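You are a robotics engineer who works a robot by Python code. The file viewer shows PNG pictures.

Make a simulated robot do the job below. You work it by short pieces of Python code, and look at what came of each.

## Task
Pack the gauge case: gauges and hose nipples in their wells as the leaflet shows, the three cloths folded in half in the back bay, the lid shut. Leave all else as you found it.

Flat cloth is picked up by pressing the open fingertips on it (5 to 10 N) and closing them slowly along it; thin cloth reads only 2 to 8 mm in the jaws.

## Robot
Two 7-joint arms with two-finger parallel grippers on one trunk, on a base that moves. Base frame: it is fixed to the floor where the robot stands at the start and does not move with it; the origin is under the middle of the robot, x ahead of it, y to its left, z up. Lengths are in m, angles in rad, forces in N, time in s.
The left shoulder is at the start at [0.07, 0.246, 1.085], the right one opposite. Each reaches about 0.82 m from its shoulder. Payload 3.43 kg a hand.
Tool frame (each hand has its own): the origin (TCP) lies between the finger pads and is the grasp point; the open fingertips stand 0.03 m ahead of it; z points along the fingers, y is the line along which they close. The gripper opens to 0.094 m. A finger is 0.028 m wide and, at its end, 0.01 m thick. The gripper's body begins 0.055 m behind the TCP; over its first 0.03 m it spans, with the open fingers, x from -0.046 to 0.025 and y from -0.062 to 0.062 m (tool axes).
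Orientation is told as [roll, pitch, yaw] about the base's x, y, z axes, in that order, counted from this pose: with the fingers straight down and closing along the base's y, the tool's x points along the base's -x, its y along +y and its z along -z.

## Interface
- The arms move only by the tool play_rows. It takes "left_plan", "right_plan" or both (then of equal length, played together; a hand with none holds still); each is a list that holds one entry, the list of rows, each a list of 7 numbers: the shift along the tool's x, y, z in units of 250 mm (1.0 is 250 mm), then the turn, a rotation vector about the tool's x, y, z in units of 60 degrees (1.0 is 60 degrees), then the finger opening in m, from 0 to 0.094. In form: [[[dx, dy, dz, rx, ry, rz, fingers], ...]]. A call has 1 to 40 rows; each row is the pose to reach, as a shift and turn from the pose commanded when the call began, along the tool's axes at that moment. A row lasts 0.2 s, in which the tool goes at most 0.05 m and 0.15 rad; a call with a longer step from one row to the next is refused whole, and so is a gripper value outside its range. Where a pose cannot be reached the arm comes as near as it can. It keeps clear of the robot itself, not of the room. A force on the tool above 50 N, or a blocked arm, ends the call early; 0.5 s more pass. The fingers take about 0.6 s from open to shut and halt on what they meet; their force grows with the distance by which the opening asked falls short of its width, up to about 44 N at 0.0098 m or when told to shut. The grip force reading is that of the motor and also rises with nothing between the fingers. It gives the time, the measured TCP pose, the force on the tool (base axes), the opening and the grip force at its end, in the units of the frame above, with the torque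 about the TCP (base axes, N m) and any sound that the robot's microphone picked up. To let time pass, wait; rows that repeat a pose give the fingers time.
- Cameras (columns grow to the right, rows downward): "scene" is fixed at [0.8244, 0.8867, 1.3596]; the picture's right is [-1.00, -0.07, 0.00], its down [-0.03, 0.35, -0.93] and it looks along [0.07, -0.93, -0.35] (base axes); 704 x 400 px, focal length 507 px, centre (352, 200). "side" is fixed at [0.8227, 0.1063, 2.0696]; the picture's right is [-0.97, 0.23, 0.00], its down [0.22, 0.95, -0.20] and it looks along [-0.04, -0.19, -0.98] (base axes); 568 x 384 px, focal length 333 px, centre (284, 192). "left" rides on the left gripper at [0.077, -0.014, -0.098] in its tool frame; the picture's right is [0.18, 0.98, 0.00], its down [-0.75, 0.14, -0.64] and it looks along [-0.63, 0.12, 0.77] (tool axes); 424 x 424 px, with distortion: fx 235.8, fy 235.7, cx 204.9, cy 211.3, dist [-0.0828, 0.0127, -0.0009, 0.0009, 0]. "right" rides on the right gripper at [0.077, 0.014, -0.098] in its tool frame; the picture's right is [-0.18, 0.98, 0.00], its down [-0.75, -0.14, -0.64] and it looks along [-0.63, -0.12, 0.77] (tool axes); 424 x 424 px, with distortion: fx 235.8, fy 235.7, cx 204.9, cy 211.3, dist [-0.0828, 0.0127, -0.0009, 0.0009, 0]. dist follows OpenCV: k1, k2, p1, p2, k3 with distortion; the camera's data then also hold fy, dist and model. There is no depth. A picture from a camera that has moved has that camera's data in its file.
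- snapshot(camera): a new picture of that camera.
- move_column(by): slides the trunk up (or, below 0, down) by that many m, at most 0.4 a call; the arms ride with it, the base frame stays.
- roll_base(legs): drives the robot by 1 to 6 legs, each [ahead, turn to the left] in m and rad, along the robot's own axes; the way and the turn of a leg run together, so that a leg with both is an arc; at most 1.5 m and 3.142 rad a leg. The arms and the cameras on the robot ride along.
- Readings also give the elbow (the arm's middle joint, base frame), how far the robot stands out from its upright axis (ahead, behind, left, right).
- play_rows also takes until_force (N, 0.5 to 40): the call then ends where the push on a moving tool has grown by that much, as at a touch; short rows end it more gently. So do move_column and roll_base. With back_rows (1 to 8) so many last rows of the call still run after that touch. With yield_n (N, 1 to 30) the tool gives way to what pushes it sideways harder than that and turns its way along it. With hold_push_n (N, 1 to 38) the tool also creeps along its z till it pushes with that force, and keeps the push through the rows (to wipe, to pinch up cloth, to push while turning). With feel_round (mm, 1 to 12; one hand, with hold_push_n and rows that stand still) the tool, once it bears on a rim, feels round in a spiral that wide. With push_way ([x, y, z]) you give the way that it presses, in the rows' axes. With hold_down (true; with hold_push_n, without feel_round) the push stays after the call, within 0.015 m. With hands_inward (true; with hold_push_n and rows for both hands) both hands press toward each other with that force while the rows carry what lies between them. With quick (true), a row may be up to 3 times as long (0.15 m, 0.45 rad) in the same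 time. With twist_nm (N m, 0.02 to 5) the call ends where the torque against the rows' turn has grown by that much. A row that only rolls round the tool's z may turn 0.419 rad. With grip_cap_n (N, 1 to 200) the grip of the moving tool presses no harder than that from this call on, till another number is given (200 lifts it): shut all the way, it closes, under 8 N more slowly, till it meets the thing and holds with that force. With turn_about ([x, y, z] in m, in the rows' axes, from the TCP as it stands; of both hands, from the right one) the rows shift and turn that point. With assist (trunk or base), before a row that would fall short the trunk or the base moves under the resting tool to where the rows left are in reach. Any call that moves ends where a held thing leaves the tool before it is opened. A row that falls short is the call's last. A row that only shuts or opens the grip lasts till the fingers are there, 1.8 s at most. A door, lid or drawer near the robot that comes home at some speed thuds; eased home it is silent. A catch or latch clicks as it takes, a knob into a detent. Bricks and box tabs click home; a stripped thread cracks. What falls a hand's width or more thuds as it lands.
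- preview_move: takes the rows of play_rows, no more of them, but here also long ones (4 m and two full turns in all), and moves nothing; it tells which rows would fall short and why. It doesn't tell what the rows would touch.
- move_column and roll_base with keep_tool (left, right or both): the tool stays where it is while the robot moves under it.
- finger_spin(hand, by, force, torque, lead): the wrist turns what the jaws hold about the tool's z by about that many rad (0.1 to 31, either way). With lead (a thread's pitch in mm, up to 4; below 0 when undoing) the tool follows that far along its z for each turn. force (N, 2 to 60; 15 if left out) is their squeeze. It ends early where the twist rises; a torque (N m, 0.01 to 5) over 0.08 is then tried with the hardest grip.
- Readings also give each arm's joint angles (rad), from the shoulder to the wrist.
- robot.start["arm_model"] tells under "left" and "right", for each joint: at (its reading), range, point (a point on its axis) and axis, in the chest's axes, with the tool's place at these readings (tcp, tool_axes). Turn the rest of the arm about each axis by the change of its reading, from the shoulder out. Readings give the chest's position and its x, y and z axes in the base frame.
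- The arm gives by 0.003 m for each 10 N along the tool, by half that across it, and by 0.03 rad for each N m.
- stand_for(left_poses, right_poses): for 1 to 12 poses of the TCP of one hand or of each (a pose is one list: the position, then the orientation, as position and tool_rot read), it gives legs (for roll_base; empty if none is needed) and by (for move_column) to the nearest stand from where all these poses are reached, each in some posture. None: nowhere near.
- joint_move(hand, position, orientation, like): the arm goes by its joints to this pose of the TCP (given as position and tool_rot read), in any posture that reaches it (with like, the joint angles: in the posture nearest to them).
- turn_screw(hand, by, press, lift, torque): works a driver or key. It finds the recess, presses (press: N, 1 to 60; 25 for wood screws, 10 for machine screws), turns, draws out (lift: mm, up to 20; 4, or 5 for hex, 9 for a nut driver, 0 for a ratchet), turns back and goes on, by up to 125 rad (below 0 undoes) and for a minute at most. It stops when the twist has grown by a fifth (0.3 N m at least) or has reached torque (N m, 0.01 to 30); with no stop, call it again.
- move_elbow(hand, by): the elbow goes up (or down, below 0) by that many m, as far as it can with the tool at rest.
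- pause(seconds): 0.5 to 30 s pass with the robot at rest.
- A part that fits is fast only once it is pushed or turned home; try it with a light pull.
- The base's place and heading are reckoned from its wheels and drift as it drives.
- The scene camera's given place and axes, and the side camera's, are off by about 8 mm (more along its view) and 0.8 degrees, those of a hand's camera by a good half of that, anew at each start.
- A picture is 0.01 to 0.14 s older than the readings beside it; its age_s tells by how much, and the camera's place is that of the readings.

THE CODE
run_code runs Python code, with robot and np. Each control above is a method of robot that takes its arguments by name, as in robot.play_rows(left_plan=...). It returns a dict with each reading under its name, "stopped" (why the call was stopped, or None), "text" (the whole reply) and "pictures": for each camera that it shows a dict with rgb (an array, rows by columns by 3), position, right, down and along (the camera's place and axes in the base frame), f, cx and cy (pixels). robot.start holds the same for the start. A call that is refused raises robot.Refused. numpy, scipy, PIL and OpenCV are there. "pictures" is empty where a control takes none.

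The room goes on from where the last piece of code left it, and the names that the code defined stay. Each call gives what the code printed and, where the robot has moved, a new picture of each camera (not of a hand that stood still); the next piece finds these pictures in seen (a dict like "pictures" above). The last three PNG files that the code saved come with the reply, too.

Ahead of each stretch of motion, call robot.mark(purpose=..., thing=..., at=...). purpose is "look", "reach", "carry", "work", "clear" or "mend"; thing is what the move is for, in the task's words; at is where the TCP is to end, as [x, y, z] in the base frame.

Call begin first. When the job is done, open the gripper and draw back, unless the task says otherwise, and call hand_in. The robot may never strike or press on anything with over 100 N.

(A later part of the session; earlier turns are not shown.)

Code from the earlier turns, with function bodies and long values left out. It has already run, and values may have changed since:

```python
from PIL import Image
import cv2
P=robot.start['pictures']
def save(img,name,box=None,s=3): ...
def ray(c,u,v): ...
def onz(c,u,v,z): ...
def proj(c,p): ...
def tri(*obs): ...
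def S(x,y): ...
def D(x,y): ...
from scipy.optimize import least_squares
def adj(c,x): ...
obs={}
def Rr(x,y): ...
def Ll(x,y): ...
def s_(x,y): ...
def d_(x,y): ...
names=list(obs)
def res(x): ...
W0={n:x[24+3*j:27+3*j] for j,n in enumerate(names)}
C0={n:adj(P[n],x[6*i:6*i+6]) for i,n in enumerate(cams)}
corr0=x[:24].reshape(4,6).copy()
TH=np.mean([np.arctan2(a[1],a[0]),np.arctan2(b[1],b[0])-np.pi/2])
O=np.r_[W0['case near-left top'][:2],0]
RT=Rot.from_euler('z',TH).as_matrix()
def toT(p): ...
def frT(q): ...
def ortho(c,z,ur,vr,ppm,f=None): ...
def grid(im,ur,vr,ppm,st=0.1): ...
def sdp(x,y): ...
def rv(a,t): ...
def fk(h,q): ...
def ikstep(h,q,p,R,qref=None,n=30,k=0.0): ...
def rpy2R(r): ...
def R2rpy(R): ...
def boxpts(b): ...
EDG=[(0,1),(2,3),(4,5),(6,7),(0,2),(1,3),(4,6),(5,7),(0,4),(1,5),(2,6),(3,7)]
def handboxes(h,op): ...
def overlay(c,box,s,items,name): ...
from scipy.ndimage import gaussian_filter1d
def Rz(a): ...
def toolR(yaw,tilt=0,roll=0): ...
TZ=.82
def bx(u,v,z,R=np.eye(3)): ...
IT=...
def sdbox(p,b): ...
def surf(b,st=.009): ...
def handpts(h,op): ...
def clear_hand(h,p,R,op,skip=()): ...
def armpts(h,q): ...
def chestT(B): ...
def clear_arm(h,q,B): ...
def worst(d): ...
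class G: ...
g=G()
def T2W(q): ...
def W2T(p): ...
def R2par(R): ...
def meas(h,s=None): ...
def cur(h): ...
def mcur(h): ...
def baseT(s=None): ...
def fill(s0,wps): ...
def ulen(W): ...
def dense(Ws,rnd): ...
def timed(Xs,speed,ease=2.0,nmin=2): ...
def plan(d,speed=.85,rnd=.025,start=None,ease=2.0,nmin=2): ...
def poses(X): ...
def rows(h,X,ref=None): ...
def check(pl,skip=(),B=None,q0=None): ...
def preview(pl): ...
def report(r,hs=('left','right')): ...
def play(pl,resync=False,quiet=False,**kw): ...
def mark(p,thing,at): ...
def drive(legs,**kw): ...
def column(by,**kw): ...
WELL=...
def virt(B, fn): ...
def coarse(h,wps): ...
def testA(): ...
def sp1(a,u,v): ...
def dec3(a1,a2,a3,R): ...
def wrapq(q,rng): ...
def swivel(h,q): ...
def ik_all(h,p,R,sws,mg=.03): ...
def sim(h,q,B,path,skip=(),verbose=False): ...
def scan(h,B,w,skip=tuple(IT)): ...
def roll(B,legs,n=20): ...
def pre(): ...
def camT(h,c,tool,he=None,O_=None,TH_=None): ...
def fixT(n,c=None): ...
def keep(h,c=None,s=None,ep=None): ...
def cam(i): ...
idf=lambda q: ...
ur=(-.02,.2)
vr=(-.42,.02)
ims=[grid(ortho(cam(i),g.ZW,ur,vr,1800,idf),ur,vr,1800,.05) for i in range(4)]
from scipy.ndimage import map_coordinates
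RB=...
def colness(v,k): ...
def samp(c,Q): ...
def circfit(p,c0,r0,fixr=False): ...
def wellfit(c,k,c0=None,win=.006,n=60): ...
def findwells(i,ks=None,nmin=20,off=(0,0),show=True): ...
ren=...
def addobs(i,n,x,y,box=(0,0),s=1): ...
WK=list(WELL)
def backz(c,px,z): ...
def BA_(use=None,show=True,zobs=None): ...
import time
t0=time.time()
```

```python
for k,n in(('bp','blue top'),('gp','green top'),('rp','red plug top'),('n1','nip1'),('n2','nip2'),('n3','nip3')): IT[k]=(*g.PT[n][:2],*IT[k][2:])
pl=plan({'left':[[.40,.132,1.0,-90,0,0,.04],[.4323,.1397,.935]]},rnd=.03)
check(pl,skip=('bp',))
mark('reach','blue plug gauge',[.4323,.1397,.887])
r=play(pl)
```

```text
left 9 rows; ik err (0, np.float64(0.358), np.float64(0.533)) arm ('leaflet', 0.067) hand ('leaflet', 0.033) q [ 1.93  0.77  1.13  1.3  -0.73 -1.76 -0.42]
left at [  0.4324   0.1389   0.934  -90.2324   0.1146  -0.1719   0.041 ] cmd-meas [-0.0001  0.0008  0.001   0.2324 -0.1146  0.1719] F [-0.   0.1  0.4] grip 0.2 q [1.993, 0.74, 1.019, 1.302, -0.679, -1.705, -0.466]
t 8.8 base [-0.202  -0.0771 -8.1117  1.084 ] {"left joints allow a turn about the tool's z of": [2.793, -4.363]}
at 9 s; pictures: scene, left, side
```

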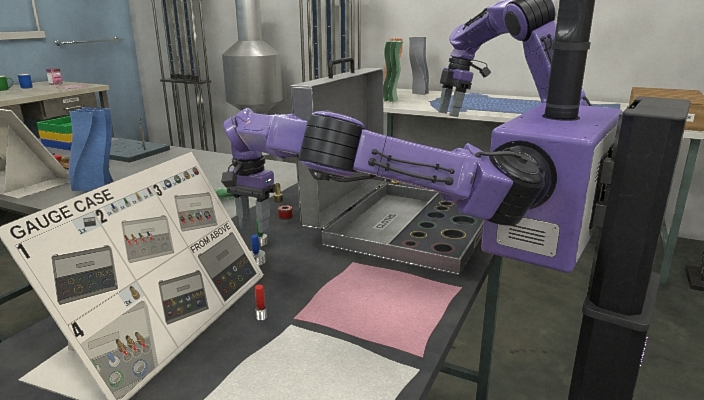

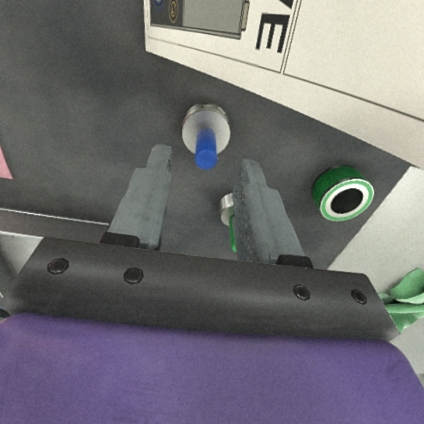

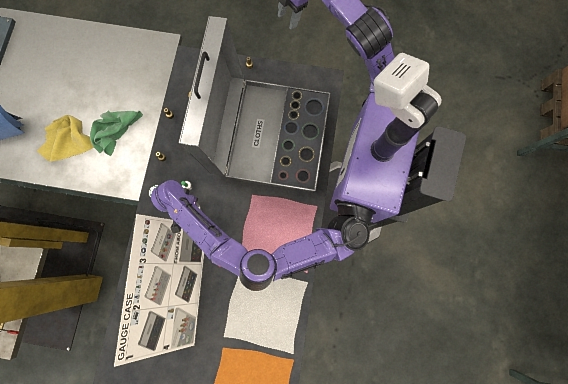

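```python
def circ(c,r,z,n=48,R=None):
    a=np.linspace(0,2*np.pi,n,endpoint=False);return np.c_[c[0]+r*np.cos(a),c[1]+r*np.sin(a),np.full(n,z)]
GR=(0,255,0);RD=(255,0,0);YL=(255,255,0)
def fingers(h,s=None):
    m=mcur(h);it=[]
    for b in handboxes(h,m[6])[4:6]:
        p=boxpts(b)@toolR(*m[3:6]).T+m[:3];it+=[(p[list(e)],YL,False) for e in EDG]
    return it
i=keep('left');c=cam(i);b=IT['bp']
overlay(c,(130,80,290,240),7,[(circ(b,.02,TZ),GR,True),(circ(b,.02,TZ+.022),GR,True),(circ(b,.007,TZ+.065),RD,True)]+fingers('left'),'a.png')
b=IT['gr'];overlay(c,(290,140,400,250),8,[(circ(b,.026,TZ),RD,True),(circ(b,.026,TZ+.025),RD,True)],'b.png')
print(i)
```

```text
4
at 9 s; pictures: a.png, b.png
```

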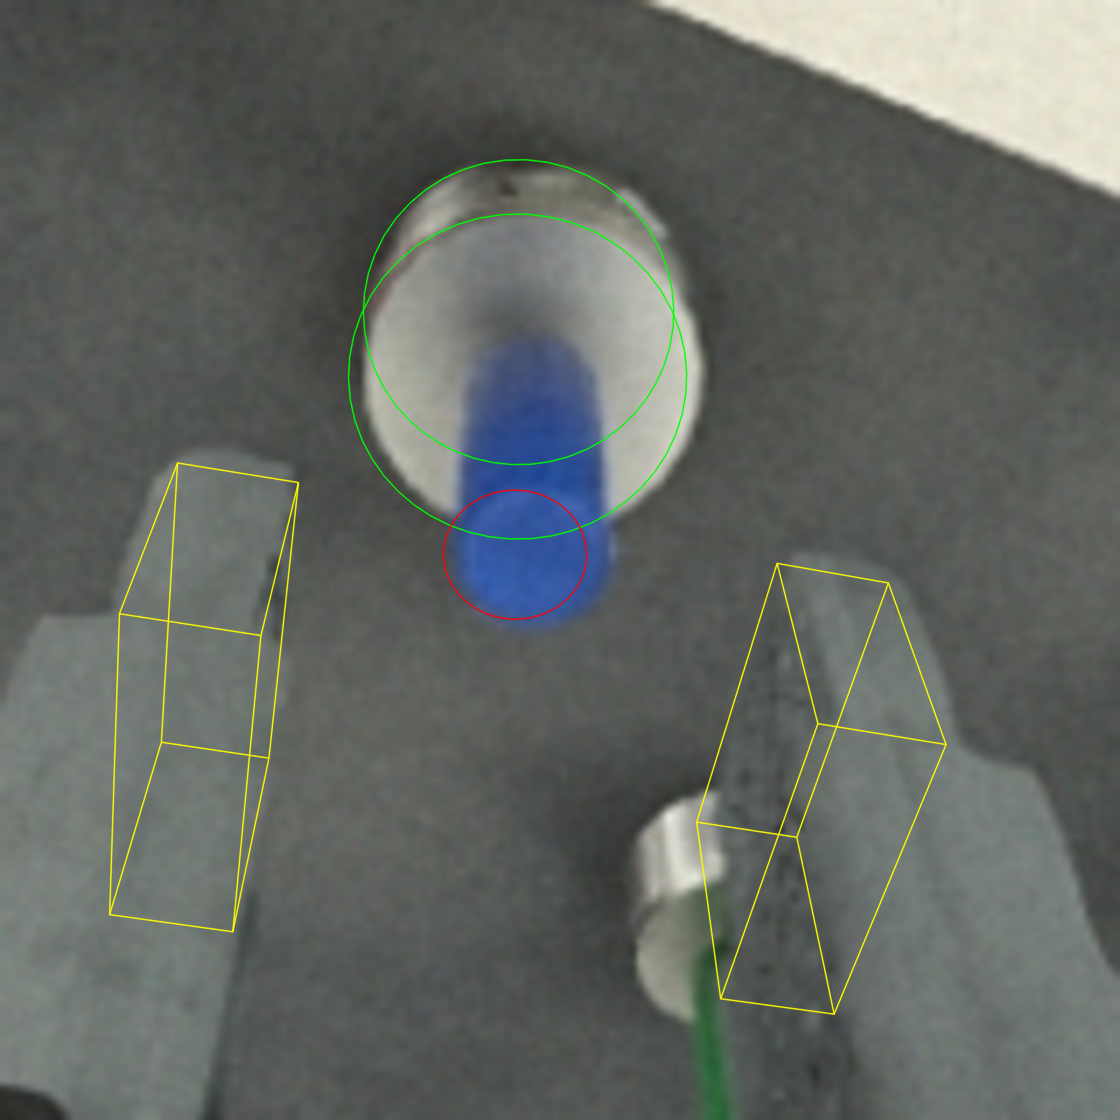

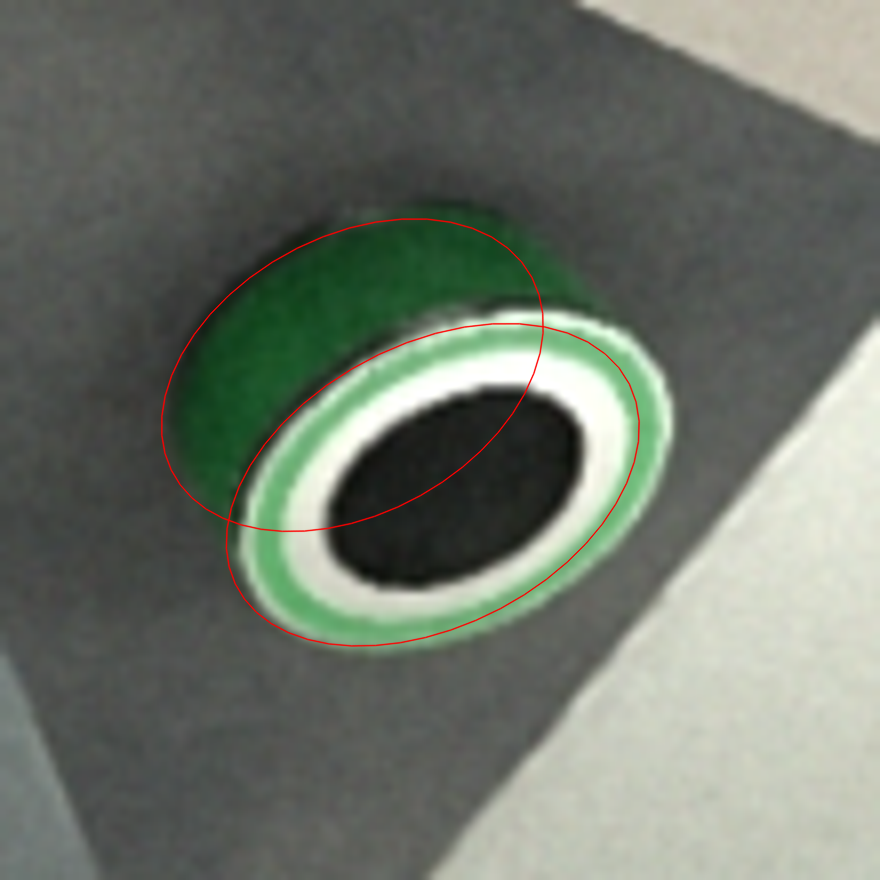

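```python
addobs(4,'blue top',535,560,(130,80),7)
g.PT['gr top']=np.array([.587,.1,.845]);g.fobs['gr top']=[('side',140+98/6-.5,10+1093/6-.5)]
addobs(4,'gr top',455,483,(290,140),8);addobs(2,'gr top',618,1055,(260,0),5)
def tob(i,q,x,y,box,s,sg=1.2): g.pics[i].setdefault('tobs',[]).append((np.array(q),np.array([box[0]+x/s-.5,box[1]+y/s-.5]),sg))
tob(4,[.014,-.0213,.03],292,467,(130,80),7);tob(4,[.014,.0213,.03],790,553,(130,80),7)
BA_();print(g.PT['blue top'],g.PT['green top'],g.PT['gr top'])
b=g.PT['blue top']
pl=plan({'left':[[b[0],b[1],.886]]},speed=.5)
check(pl,skip=('bp',))
r=play(pl)
def grip(h,op,**kw):
    X=cur(h)[None].copy();X[0,6]=op;return play({h:X},**kw)
r=grip('left',0.0,grip_cap_n=20)
```

```text
rms 0.3 ZW 0.8518 +- 0.0017
left [-2.3  0.4  0.1 -7.  -0.2  1.1] +- [0.9 0.7 1.5 2.3 2.4 2.6]
right [-1.5  2.3  0.5  2.3 -1.9 -2.9] +- [2.1 2.2 2.1 3.2 3.4 3.2]
{1: (array([0.0011, 0.0003]), np.float64(-0.0108))}
max pic slack [0.0001 0.0001 0.0002 0.0001 0.0002 0.0001]
[0.4332 0.1422 0.8849] [0.4809 0.0596 0.8849] [0.586  0.1049 0.8463]
  left 4 rows; ik err (0, np.float64(0.532), np.float64(0.533)) arm ('leaflet', 0.044) hand ('leaflet', 0.021) q [ 1.9   0.74  1.03  1.3  -0.78 -1.6  -0.49]
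left at [  0.4327   0.1416   0.8853 -90.0418   0.1146  -0.1719   0.041 ] cmd-meas [ 0.0005  0.0007  0.0007  0.2324 -0.1146  0.1719] F [0.1 0.2 0.3] grip 0.1 q [1.894, 0.742, 1.03, 1.304, -0.773, -1.597, -0.497]
t 10.1 base [-0.2022 -0.0752 -7.9211  1.0853] {"left joints allow a turn about the tool's z of": [2.618, -4.363]}
left at [  0.4331   0.1416   0.8856 -90.0418   0.1146  -0.1719   0.0155] cmd-meas [ 0.0001  0.0006  0.0004  0.2324 -0.1146  0.1719] F [-0.5  0.2  0.5] grip 17.4 q [1.894, 0.74, 1.03, 1.302, -0.771, -1.597, -0.499]
t 11.7 base [-0.2023 -0.0753 -7.9211  1.0853] {'left_mean force': [0.02, 0.05, 0.13], 'right_mean force': [0.08, 0.23, -0.39], "left joints allow a turn about the tool's z of": [2.618, -4.363]}
at 12 s; pictures: scene, left, side
```

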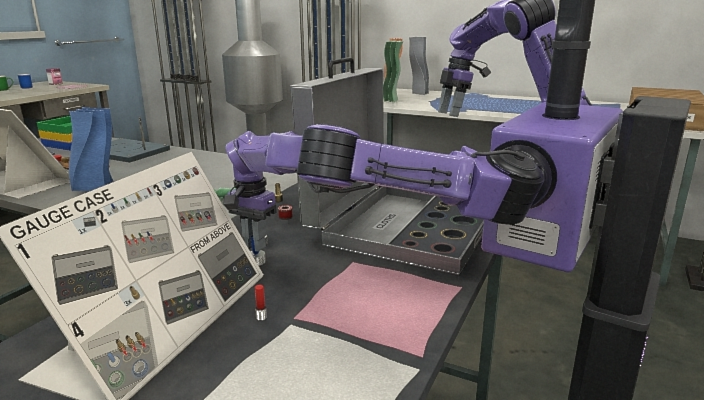

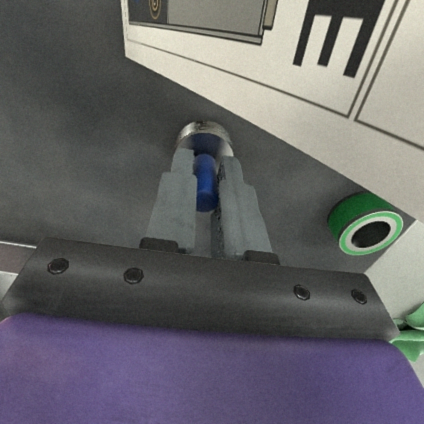

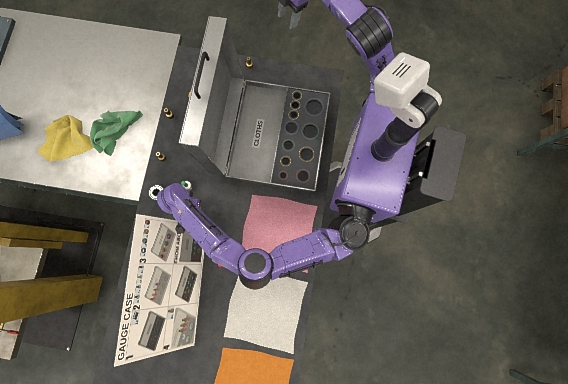

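```python
i=keep('left');c=cam(i);m=mcur('left')
overlay(c,(150,100,260,230),8,[(circ(m,.02,TZ),GR,True),(circ(m,.02,TZ+.023),GR,True),(circ(m,.008,TZ+.065),RD,True)],'a.png')
w=WELL['bp'];b=cur('left')
pl=plan({'left':[[b[0]-.005,b[1]-.003,.955],[.27,.10,.975],[w[0],w[1],.975],[w[0],w[1],.929]]},rnd=.02,speed=.8)
check(pl,skip=('bp',));print(preview(pl))
mark('carry','blue plug gauge',[w[0],w[1],.89])
r=play(pl)
IT.pop('bp')
```

```text
left 18 rows; ik err (0, np.float64(0.371), np.float64(0.532)) arm ('leaflet', 0.048) hand ('leaflet', 0.026) q [ 2.24 -0.08  1.16  1.73 -0.54 -1.3   0.43]
every row is in reach
left at [  0.1269  -0.2304   0.9293 -89.9272   0.1146  -0.1719   0.0156] cmd-meas [ 0.0004  0.0008 -0.0003  0.1178 -0.1146  0.1719] F [-0.   0.1 -1.8] grip 17.2 q [2.166, -0.047, 1.215, 1.73, -0.599, -1.37, 0.497]
t 15.8 base [-0.2022 -0.0756 -7.9162  1.0843] {"left joints allow a turn about the tool's z of": [4.363, -1.745]}
at 16 s; pictures: scene, left, side, a.png
```

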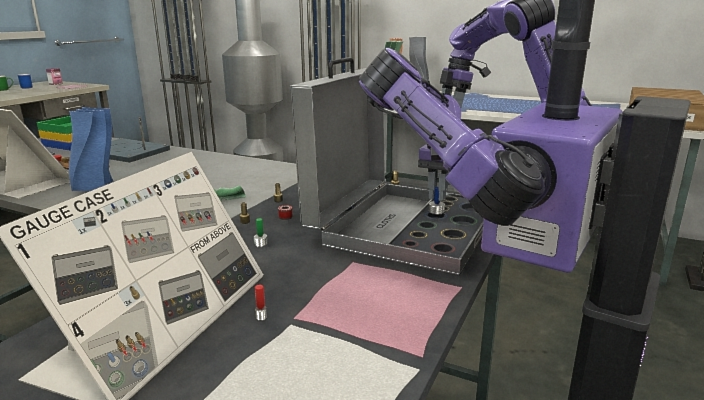

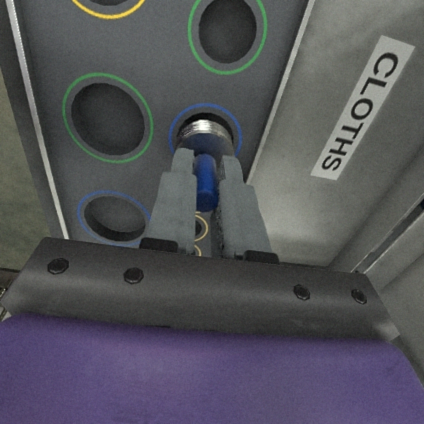

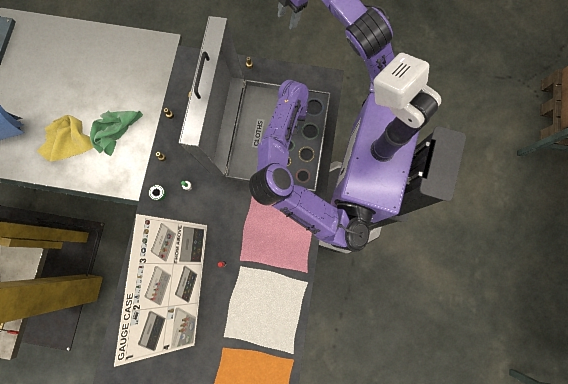

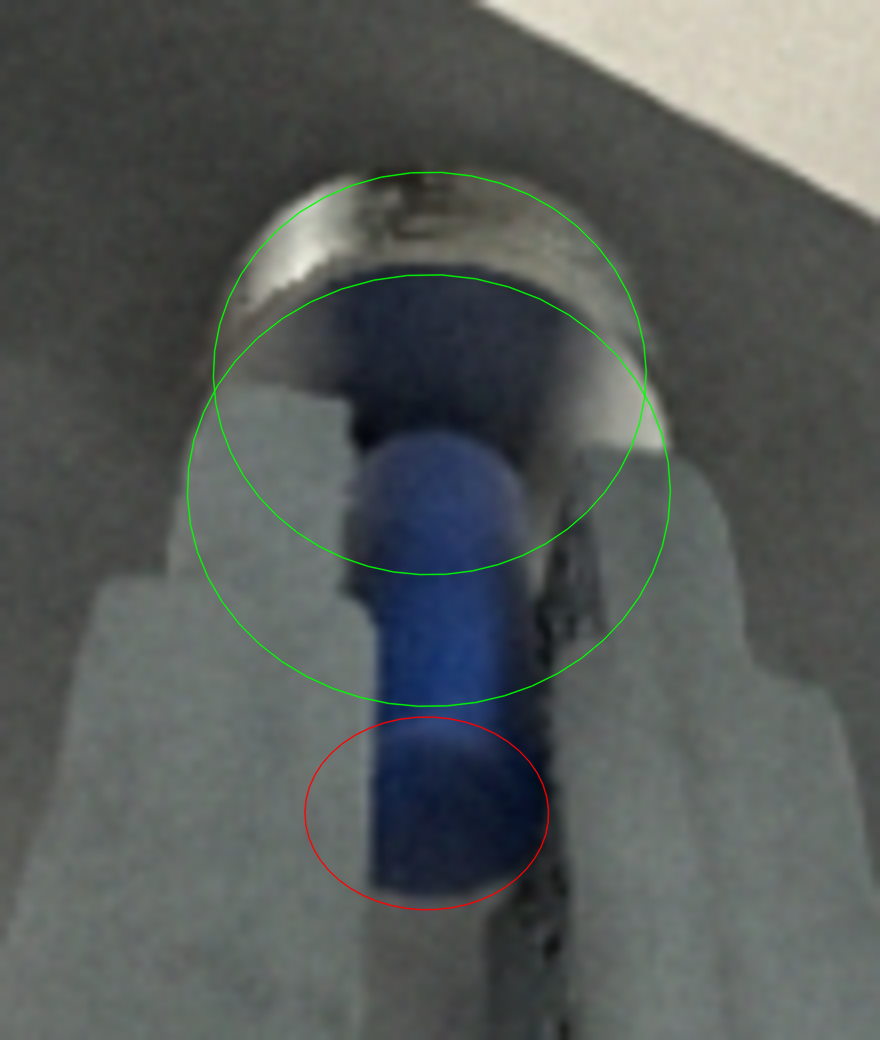

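```python
i=keep('left');findwells(i)
BA_();findwells(i)
c=cam(i);m=mcur('left');w=WELL['bp'];print(m,w)
zb=m[2]-.0656
overlay(c,(150,85,260,230),8,[(circ(m,.02,zb),GR,True),(circ(m,.02,zb+.022),GR,True),(circ(w,.022,g.ZW),RD,True),(circ(w,RB['bp'],g.ZW),RD,True)],'a.png')
```

```text
6 gp d(mm) [0.8 0.4] r 23.1 41 0.04
6 bp d(mm) [ 0.7 -0.1] r 27.4 38 0.05
6 gr d(mm) [ 0.4 -0. ] r 32.9 60 0.04
6 br d(mm) [ 0.5 -0.5] r 36.5 36 0.07
rms 0.29 ZW 0.8523 +- 0.0015
left [-2.3  0.5  0.5 -6.2 -1.   0.5] +- [0.8 0.6 1.4 1.9 1.9 1.8]
right [-1.9  1.9  0.5  2.  -2.4 -3.4] +- [1.7 1.7 1.8 3.  3.  2.4]
{1: (array([0.0012, 0.0001]), np.float64(-0.0107))}
max pic slack [0.0001 0.0002 0.0002 0.0002 0.0002 0.0002]
6 gp d(mm) [0.1 0. ] r 23.0 41 0.04
6 bp d(mm) [ 0.1 -0.1] r 27.3 38 0.05
6 gr d(mm) [ 0.1 -0. ] r 32.8 60 0.04
6 br d(mm) [ 0.1 -0. ] r 36.4 36 0.08
[  0.1268  -0.2303   0.9293 -89.93     0.1146  -0.1719   0.0156] [ 0.1276 -0.2294]
at 16 s; pictures: a.png
```

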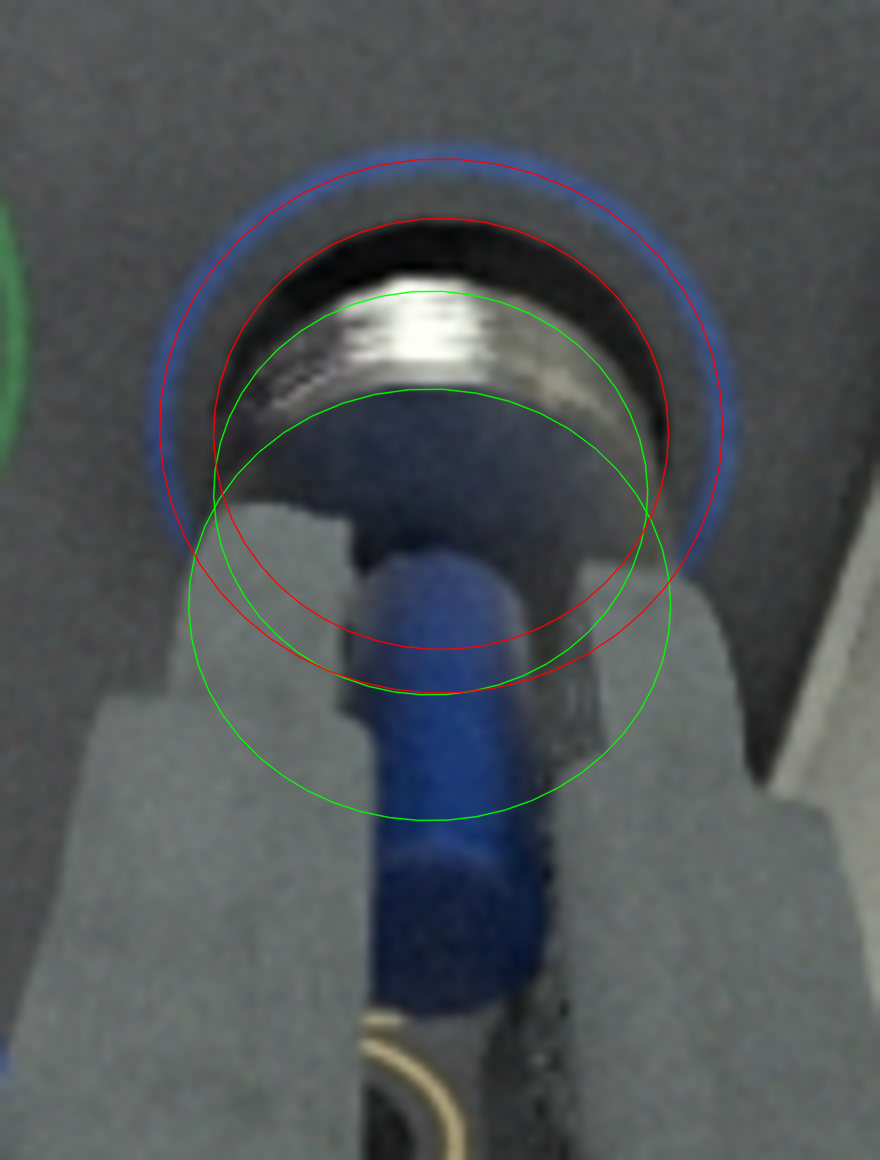

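```python
def lower(h,xy,z,f=5,speed=.2,zc=None):
    b=cur(h);off=(b-mcur(h))[:2];t=np.array(xy)+off
    pl=plan({h:[[t[0],t[1],zc or b[2]-.005],[t[0],t[1],z]]},speed=speed,rnd=0,ease=1)
    return play(pl,until_force=f)
r=lower('left',(w[0],w[1]-.0003),.885)
```

```text
resync left [-0.0005 -0.0004  0.0187]
STOPPED: stopped in row 5 (left hand): the force on the tool changed by as much as was asked; the commanded pose now lies on the row's line, as far along as the tool got
left at [  0.1277  -0.2296   0.9037 -90.0446   0.1146  -0.1719   0.0156] cmd-meas [0. 0. 0. 0. 0. 0.] F [ 0.2 -0.  -2.2] grip 17.2 q [2.138, -0.068, 1.171, 1.737, -0.651, -1.306, 0.487]
t 17.7 base [-0.2021 -0.0754 -7.924   1.0841] {"left joints allow a turn about the tool's z of": [4.363, -1.396], 'stopped in row 5 (left hand)': "the force on the tool changed by as much as was asked; the commanded pose now lies on the row's line, as far along as the tool got"}
at 18 s; pictures: scene, left, side
```

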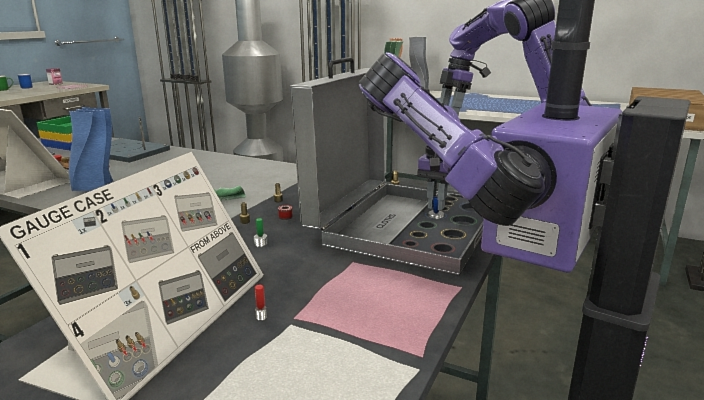

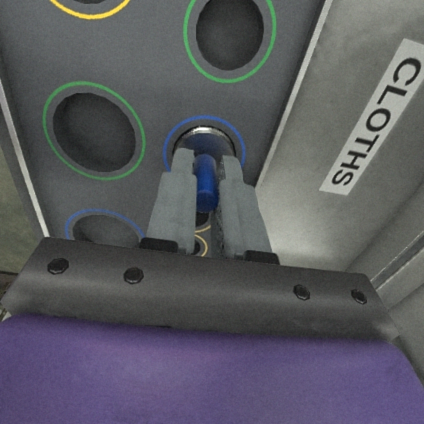

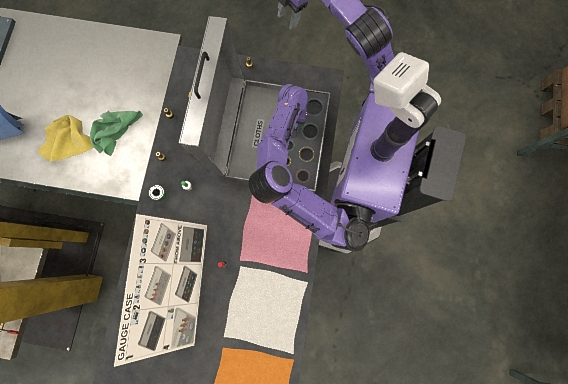

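```python
print(r['text'])
c=cam(6);w2=WELL['br'];w3=WELL['gr']
overlay(c,(50,60,170,250),7,[(circ(w2,.031,g.ZW),RD,True),(circ(w2,.031,g.ZW-.015),GR,True),(circ(w3,.0275,g.ZW),RD,True),(circ(w3,.0275,g.ZW-.015),GR,True)],'a.png')
im=np.array(Image.open('a.png')).astype(float);Image.fromarray(np.clip(im*2,0,255).astype(np.uint8)).save('a.png')
c=cam(2);overlay(c,(20,110,130,250),8,[(circ(WELL[k],RB[k]-.0053,g.ZW-.015),GR,True) for k in('rr','yr','gr','rp')],'b.png')
im=np.array(Image.open('b.png')).astype(float);Image.fromarray(np.clip(im*2,0,255).astype(np.uint8)).save('b.png')
save(seen['scene']['rgb'],'c.png',(400,160,500,260),9)
```

```text
clock: 17.7
left_position: [0.6767, -0.3592, 0.9037]
left_tool_rot: [-0.003, -0.002, -1.978]
left_force: [0.2, -0.1, -2.2]
left_wrist_torque: [-0.03, 0.03, 0.02]
left_opening: 0.0156
left_grasp_force: 17.2
left_joint angles: [2.138, -0.068, 1.171, 1.737, -0.651, -1.306, 0.487]
left_elbow: [0.81, -0.081, 1.229]
right_position: [0.6161, -0.6597, 1.0897]
right_tool_rot: [0.0, -0.209, 0.45]
right_force: [-0.1, 0.6, -0.2]
right_wrist_torque: [-0.09, -0.02, -0.01]
right_opening: 0.051
right_grasp_force: 0.0
right_joint angles: [2.784, -0.218, -0.735, 1.749, 1.096, -1.59, -1.372]
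right_elbow: [0.493, -0.36, 1.345]
left joints allow a turn about the tool's z of: [4.363, -1.396]
trunk travel left (down, up): [-0.664, 0.176]
robot x, y, heading: [0.4362, -0.0894, -0.544]
stands out: [0.5, 0.27, 0.31, 0.5]
chest position: [0.4347, -0.0872, 1.0841]
chest axes: [[0.8553, -0.5182, -0.0004], [0.5182, 0.8553, 0.0002], [0.0002, -0.0004, 1.0]]
stopped in row 5 (left hand): the force on the tool changed by as much as was asked; the commanded pose now lies on the row's line, as far along as the tool got
at 18 s; pictures: a.png, b.png, c.png
```

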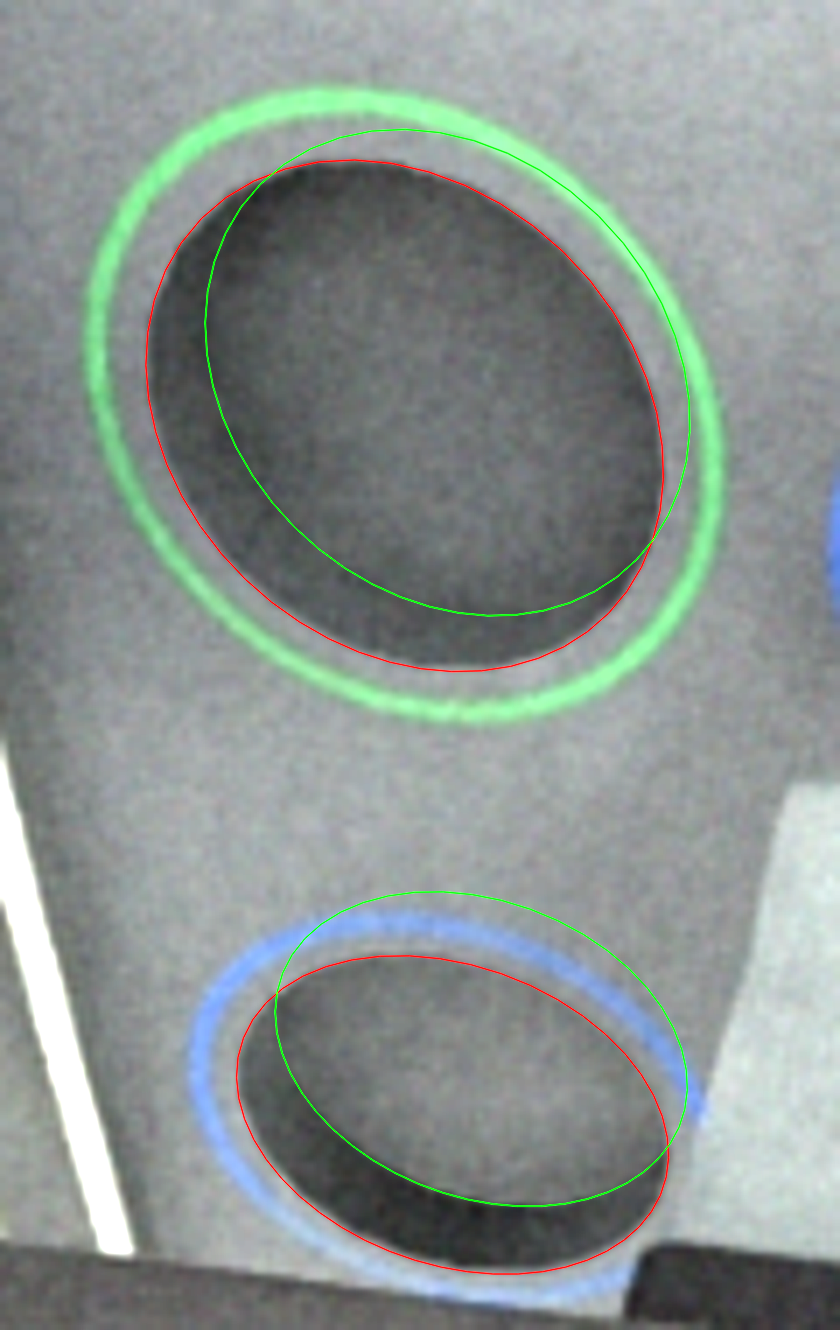

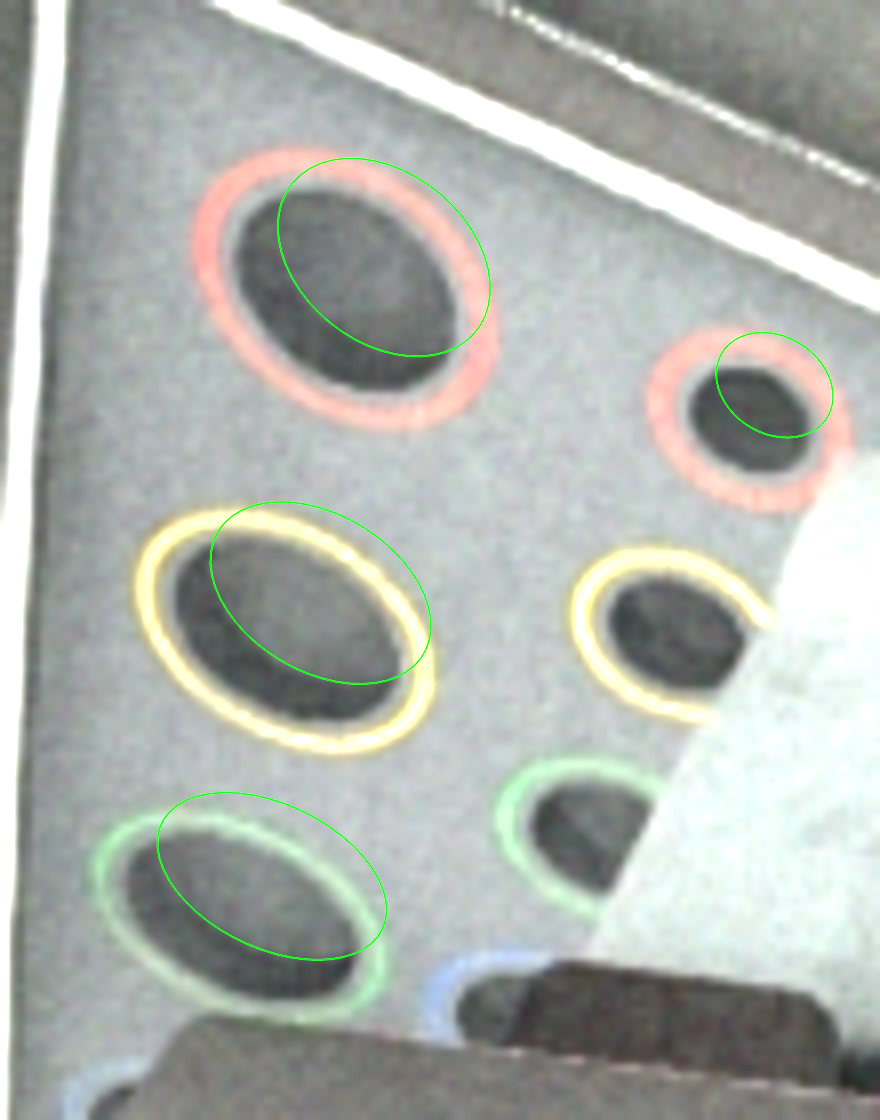

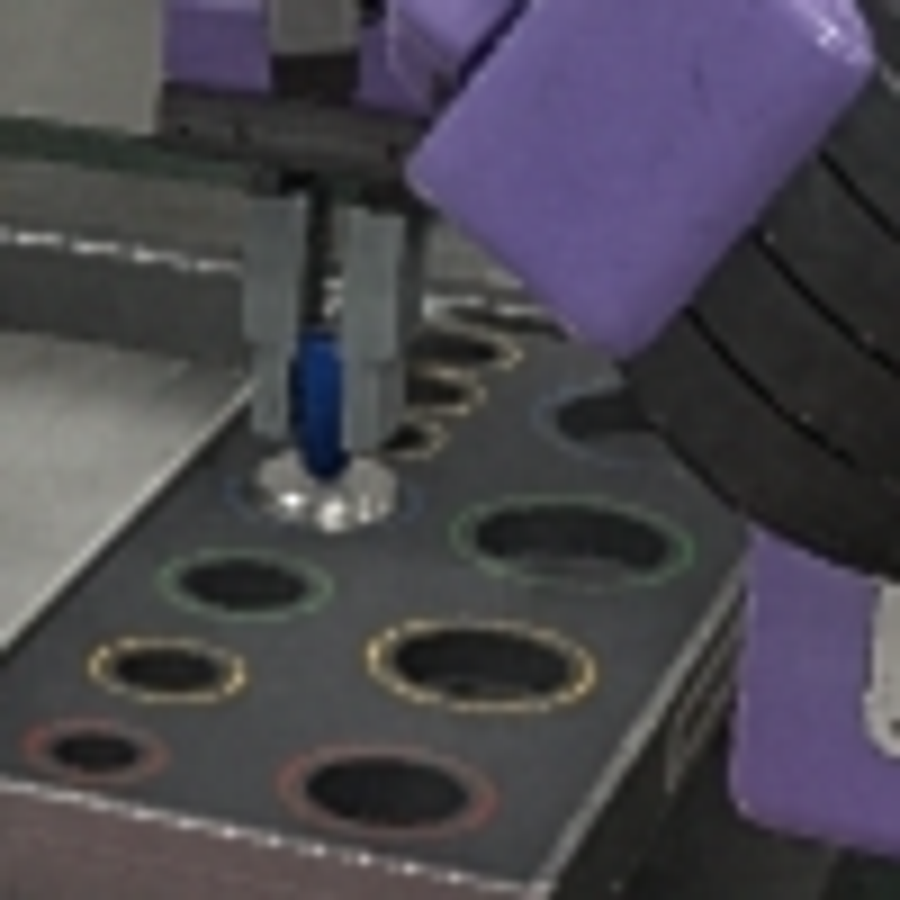

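```python
def release(h,op,dz=-.001):
    X=cur(h)[None].copy();X[0,2]+=dz;r=play({h:X},quiet=True) if dz else None
    return grip(h,op)
mark('clear','blue plug gauge',cur('left')+[0,0,.07,0,0,0,0])
r=grip('left',.04)
IT['bp_']=(*WELL['bp'],.01,.082)
b=cur('left');t=g.PT['green top'];IT['gp']=(*t[:2],*IT['gp'][2:])
pl=plan({'left':[[b[0],b[1],.975,-90,0,0],[.25,.085,.98],[t[0],t[1]+.02,.975],[t[0],t[1],.932]]},rnd=.02)
check(pl,skip=('gp','bp_'));print(preview(pl))
mark('reach','green plug gauge',[t[0],t[1],.886])
r=play(pl)
```

```text
left at [  0.1277  -0.2296   0.9037 -89.93     0.1146  -0.1719   0.0396] cmd-meas [ 0.      0.      0.     -0.1146  0.      0.    ] F [0.1 0.2 0.2] grip 0.0 q [2.138, -0.07, 1.171, 1.735, -0.651, -1.306, 0.485]
t 18.3 base [-0.2024 -0.0752 -7.924   1.0843] {'left_mean force': [0.04, -0.07, -0.65], 'right_mean force': [-0.24, 0.57, -0.17], "left joints allow a turn about the tool's z of": [4.363, -1.396]}
  left 18 rows; ik err (0, np.float64(0.363), np.float64(0.59)) arm ('lid', 0.031) hand ('lid', 0.035) q [ 1.78  0.42  1.24  0.88 -0.69 -1.83 -0.44]
every row is in reach
left at [  0.4794   0.0612   0.9328 -89.9873  -0.1719   0.1146   0.0396] cmd-meas [ 0.0014 -0.0015 -0.0008 -0.0127  0.1719 -0.1146] F [0.5 0.1 0.2] grip 0.0 q [1.861, 0.401, 1.072, 0.902, -0.588, -1.745, -0.489]
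t 22.5 base [-0.2024 -0.0751 -7.924   1.0849] {"left joints allow a turn about the tool's z of": [2.618, -4.014]}
at 22 s; pictures: scene, left, side
```

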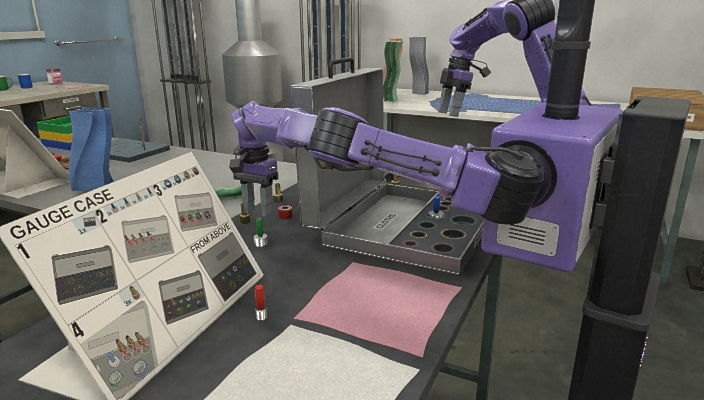

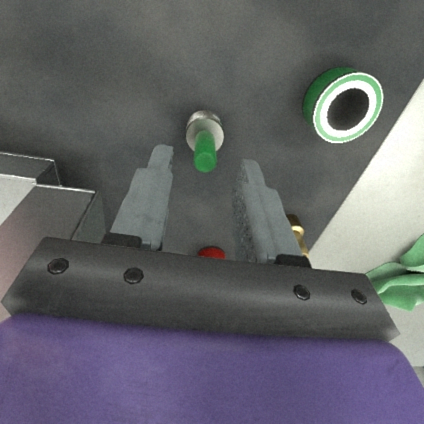

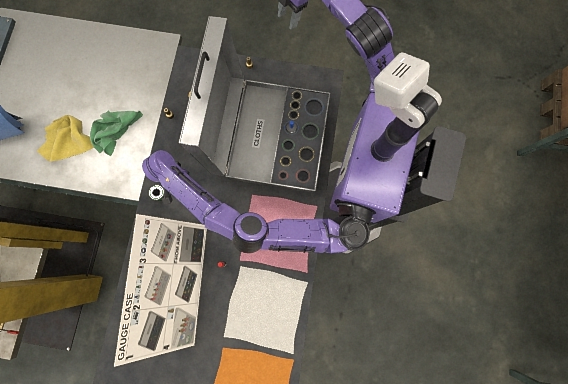

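```python
i=keep('left');c=cam(i);b=IT['gp'];print(i)
overlay(c,(160,95,260,195),9,[(circ(b,.016,TZ),GR,True),(circ(b,.016,TZ+.022),GR,True),(circ(b,.008,TZ+.065),RD,True)],'a.png')
b=g.PT['gr top'];overlay(c,(290,55,400,155),8,[(circ(b,.026,TZ),RD,True),(circ(b,.026,b[2]),RD,True),(circ(b,.0155,b[2]),RD,True)],'b.png')
```

```text
7
at 22 s; pictures: a.png, b.png
```

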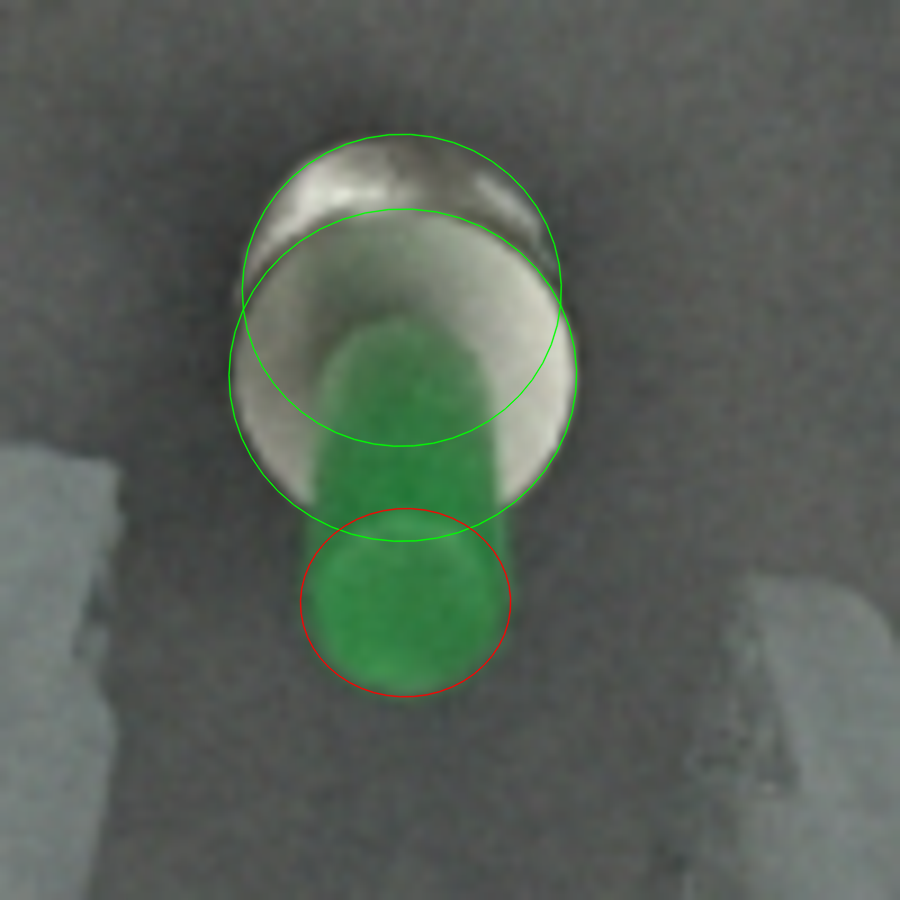

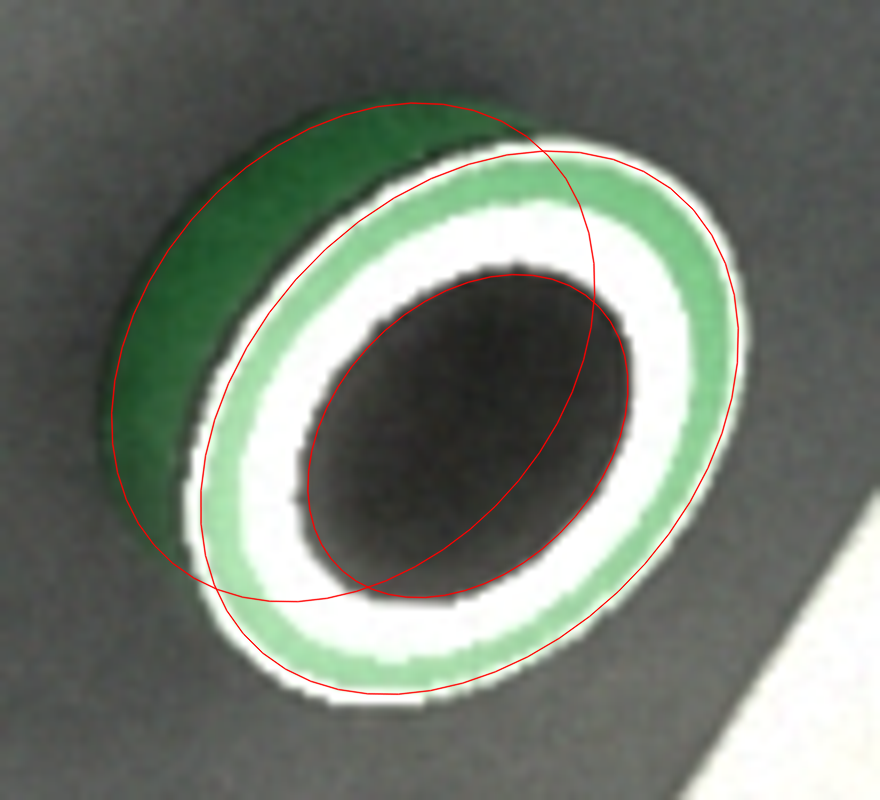

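```python
def grasp(h,xyz,skip,speed=.5,cap=20,corr=True):
    off=(cur(h)-mcur(h))[:3]*(.7 if corr else 0);pl=plan({h:[list(np.array(xyz)+off)]},speed=speed);check(pl,skip=skip)
    X=pl[h];L=X[-1].copy();L[6]=0;pl={h:np.vstack([X,X[-1],L])}
    return play(pl,grip_cap_n=cap)
addobs(7,'green top',406,600,(160,95),9)
t=g.PT['green top']
r=grasp('left',[t[0],t[1],.8855],('gp',));zg=mcur('left')[2]
assert .012<r['left_opening']<.019
IT.pop('gp');w=WELL['gp'];b=cur('left')
pl=plan({'left':[[b[0]-.005,b[1]+.012,.955],[.27,.085,.975],[w[0],w[1],.975],[w[0],w[1],.929]]},rnd=.02,speed=.8)
check(pl);mark('carry','green plug gauge',[w[0],w[1],.903])
r=play(pl)
def hovercheck(h,k,rad,hb,hh=.022,ks=None,box=(150,85,260,230),name='a.png'):
    i=keep(h);findwells(i,ks);c=cam(i);m=mcur(h);w=WELL[k];zb=m[2]-hb
    overlay(c,box,7,[(circ(m,rad,zb),GR,True),(circ(m,rad,zb+hh),GR,True),(circ(w,RB[k]-.0053,g.ZW),RD,True),(circ(w,RB[k],g.ZW),RD,True)],name)
    print('pic',i,'tcp-well mm',((m[:2]-w)*1e3).round(1));return i
hovercheck('left','gp',.016,zg-TZ)
```

```text
left 4 rows; ik err (0, np.float64(0.589), np.float64(0.59)) arm ('lid', 0.037) hand ('leaflet', 0.036) q [ 1.77  0.39  1.07  0.88 -0.66 -1.65 -0.53]
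left at [  0.4808   0.0598   0.8858 -89.9873  -0.1719  -0.       0.0154] cmd-meas [ 0.001  -0.0012 -0.0009 -0.0127  0.1719  0.    ] F [-0.4 -0.2  1. ] grip 16.9 q [1.791, 0.389, 1.04, 0.895, -0.637, -1.637, -0.538]
t 25.5 base [-0.2024 -0.0752 -7.924   1.085 ] {'left_mean force': [-0.19, -0.01, 0.57], 'right_mean force': [-0.29, 0.57, -0.41], "left joints allow a turn about the tool's z of": [2.618, -4.014]}
  left 17 rows; ik err (0, np.float64(0.365), np.float64(0.589)) arm ('lid', 0.025) hand ('lid', 0.028) q [ 2.35  0.12  1.08  1.99 -0.57 -1.2   0.37]
left at [  0.1269  -0.1578   0.9287 -89.9873  -0.1719  -0.       0.0154] cmd-meas [ 0.0007  0.0004  0.0003 -0.0127  0.1719  0.    ] F [ 0.  -0.1 -1.4] grip 16.5 q [2.231, 0.175, 1.168, 1.991, -0.658, -1.318, 0.489]
t 29.4 base [-0.2025 -0.0754 -7.924   1.0842] {"left joints allow a turn about the tool's z of": [4.538, -3.142]}
pic 8 tcp-well mm [-0.7 -0.4]
at 29 s; pictures: scene, left, side, a.png
```

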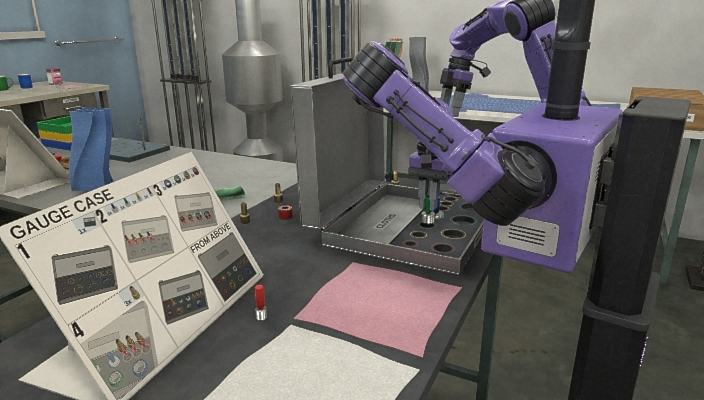

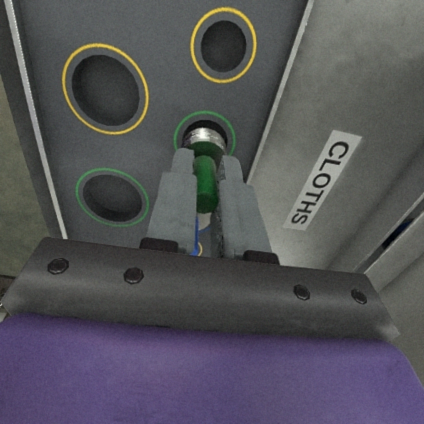

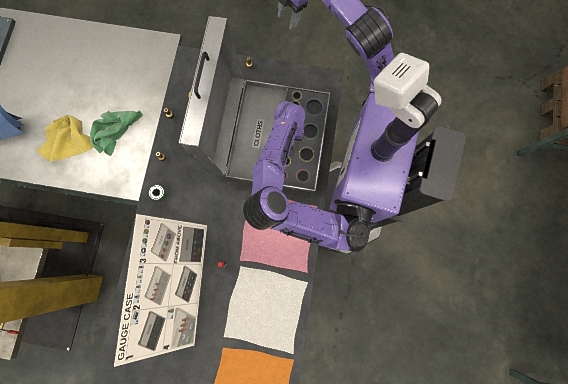

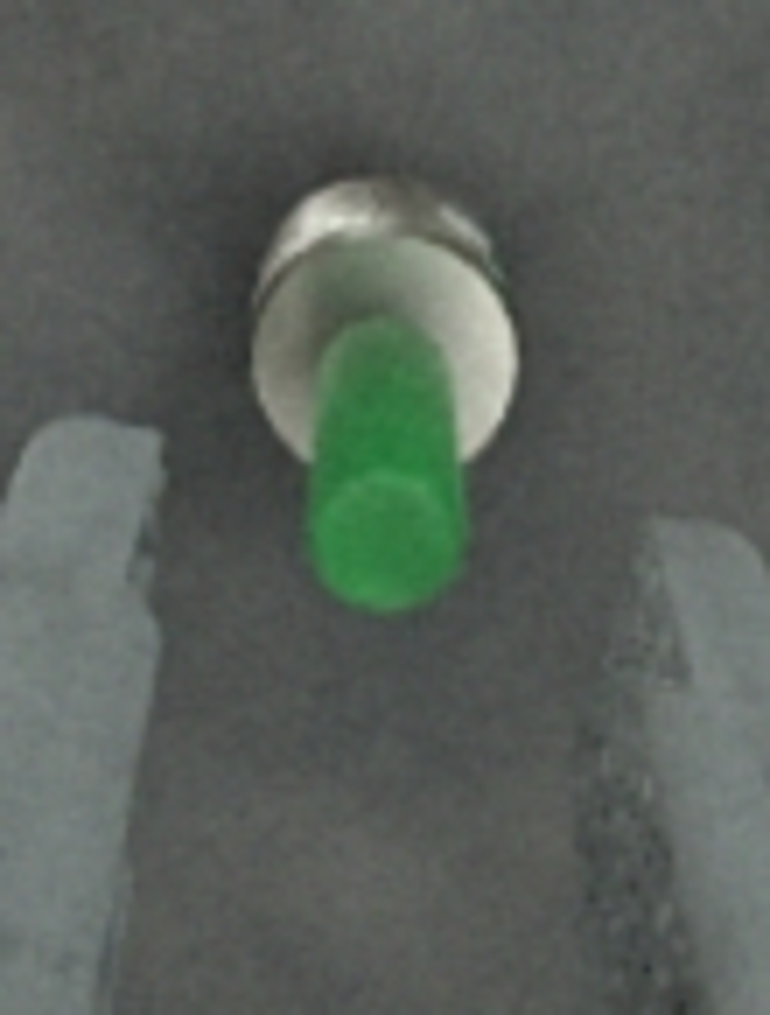

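```python
g.pics.pop()
def snap(n):
    s=robot.snapshot(camera=n);return s['pictures'][n]
def keep(h,c=None,s=None,ep=None):
    c=c or snap(h);s=s or g.st
    g.pics.append(dict(h=h,c=c,tool=meas(h,s),ep=g.ep if ep is None else ep,obs={},op=s[h+'_opening']));return len(g.pics)-1
def fixT(n,c=None):
    d=dict(C0[n]);d['position']=toT(d['position'])
    for k in('right','down','along'): d[k]=d[k]@RT
    d['rgb']=(c or snap(n))['rgb'];return d
hovercheck('left','gp',.016,zg-TZ)
```

```text
8 yp d(mm) [0.2 0.4] r 19.6 56 0.04
8 gp d(mm) [ 0.2 -0.1] r 23.0 37 0.05
8 yr d(mm) [0.2 0.1] r 28.8 60 0.03
8 gr d(mm) [ 0.1 -0.3] r 32.8 51 0.07
pic 8 tcp-well mm [-0.7 -0.4]
at 29 s; pictures: a.png
```

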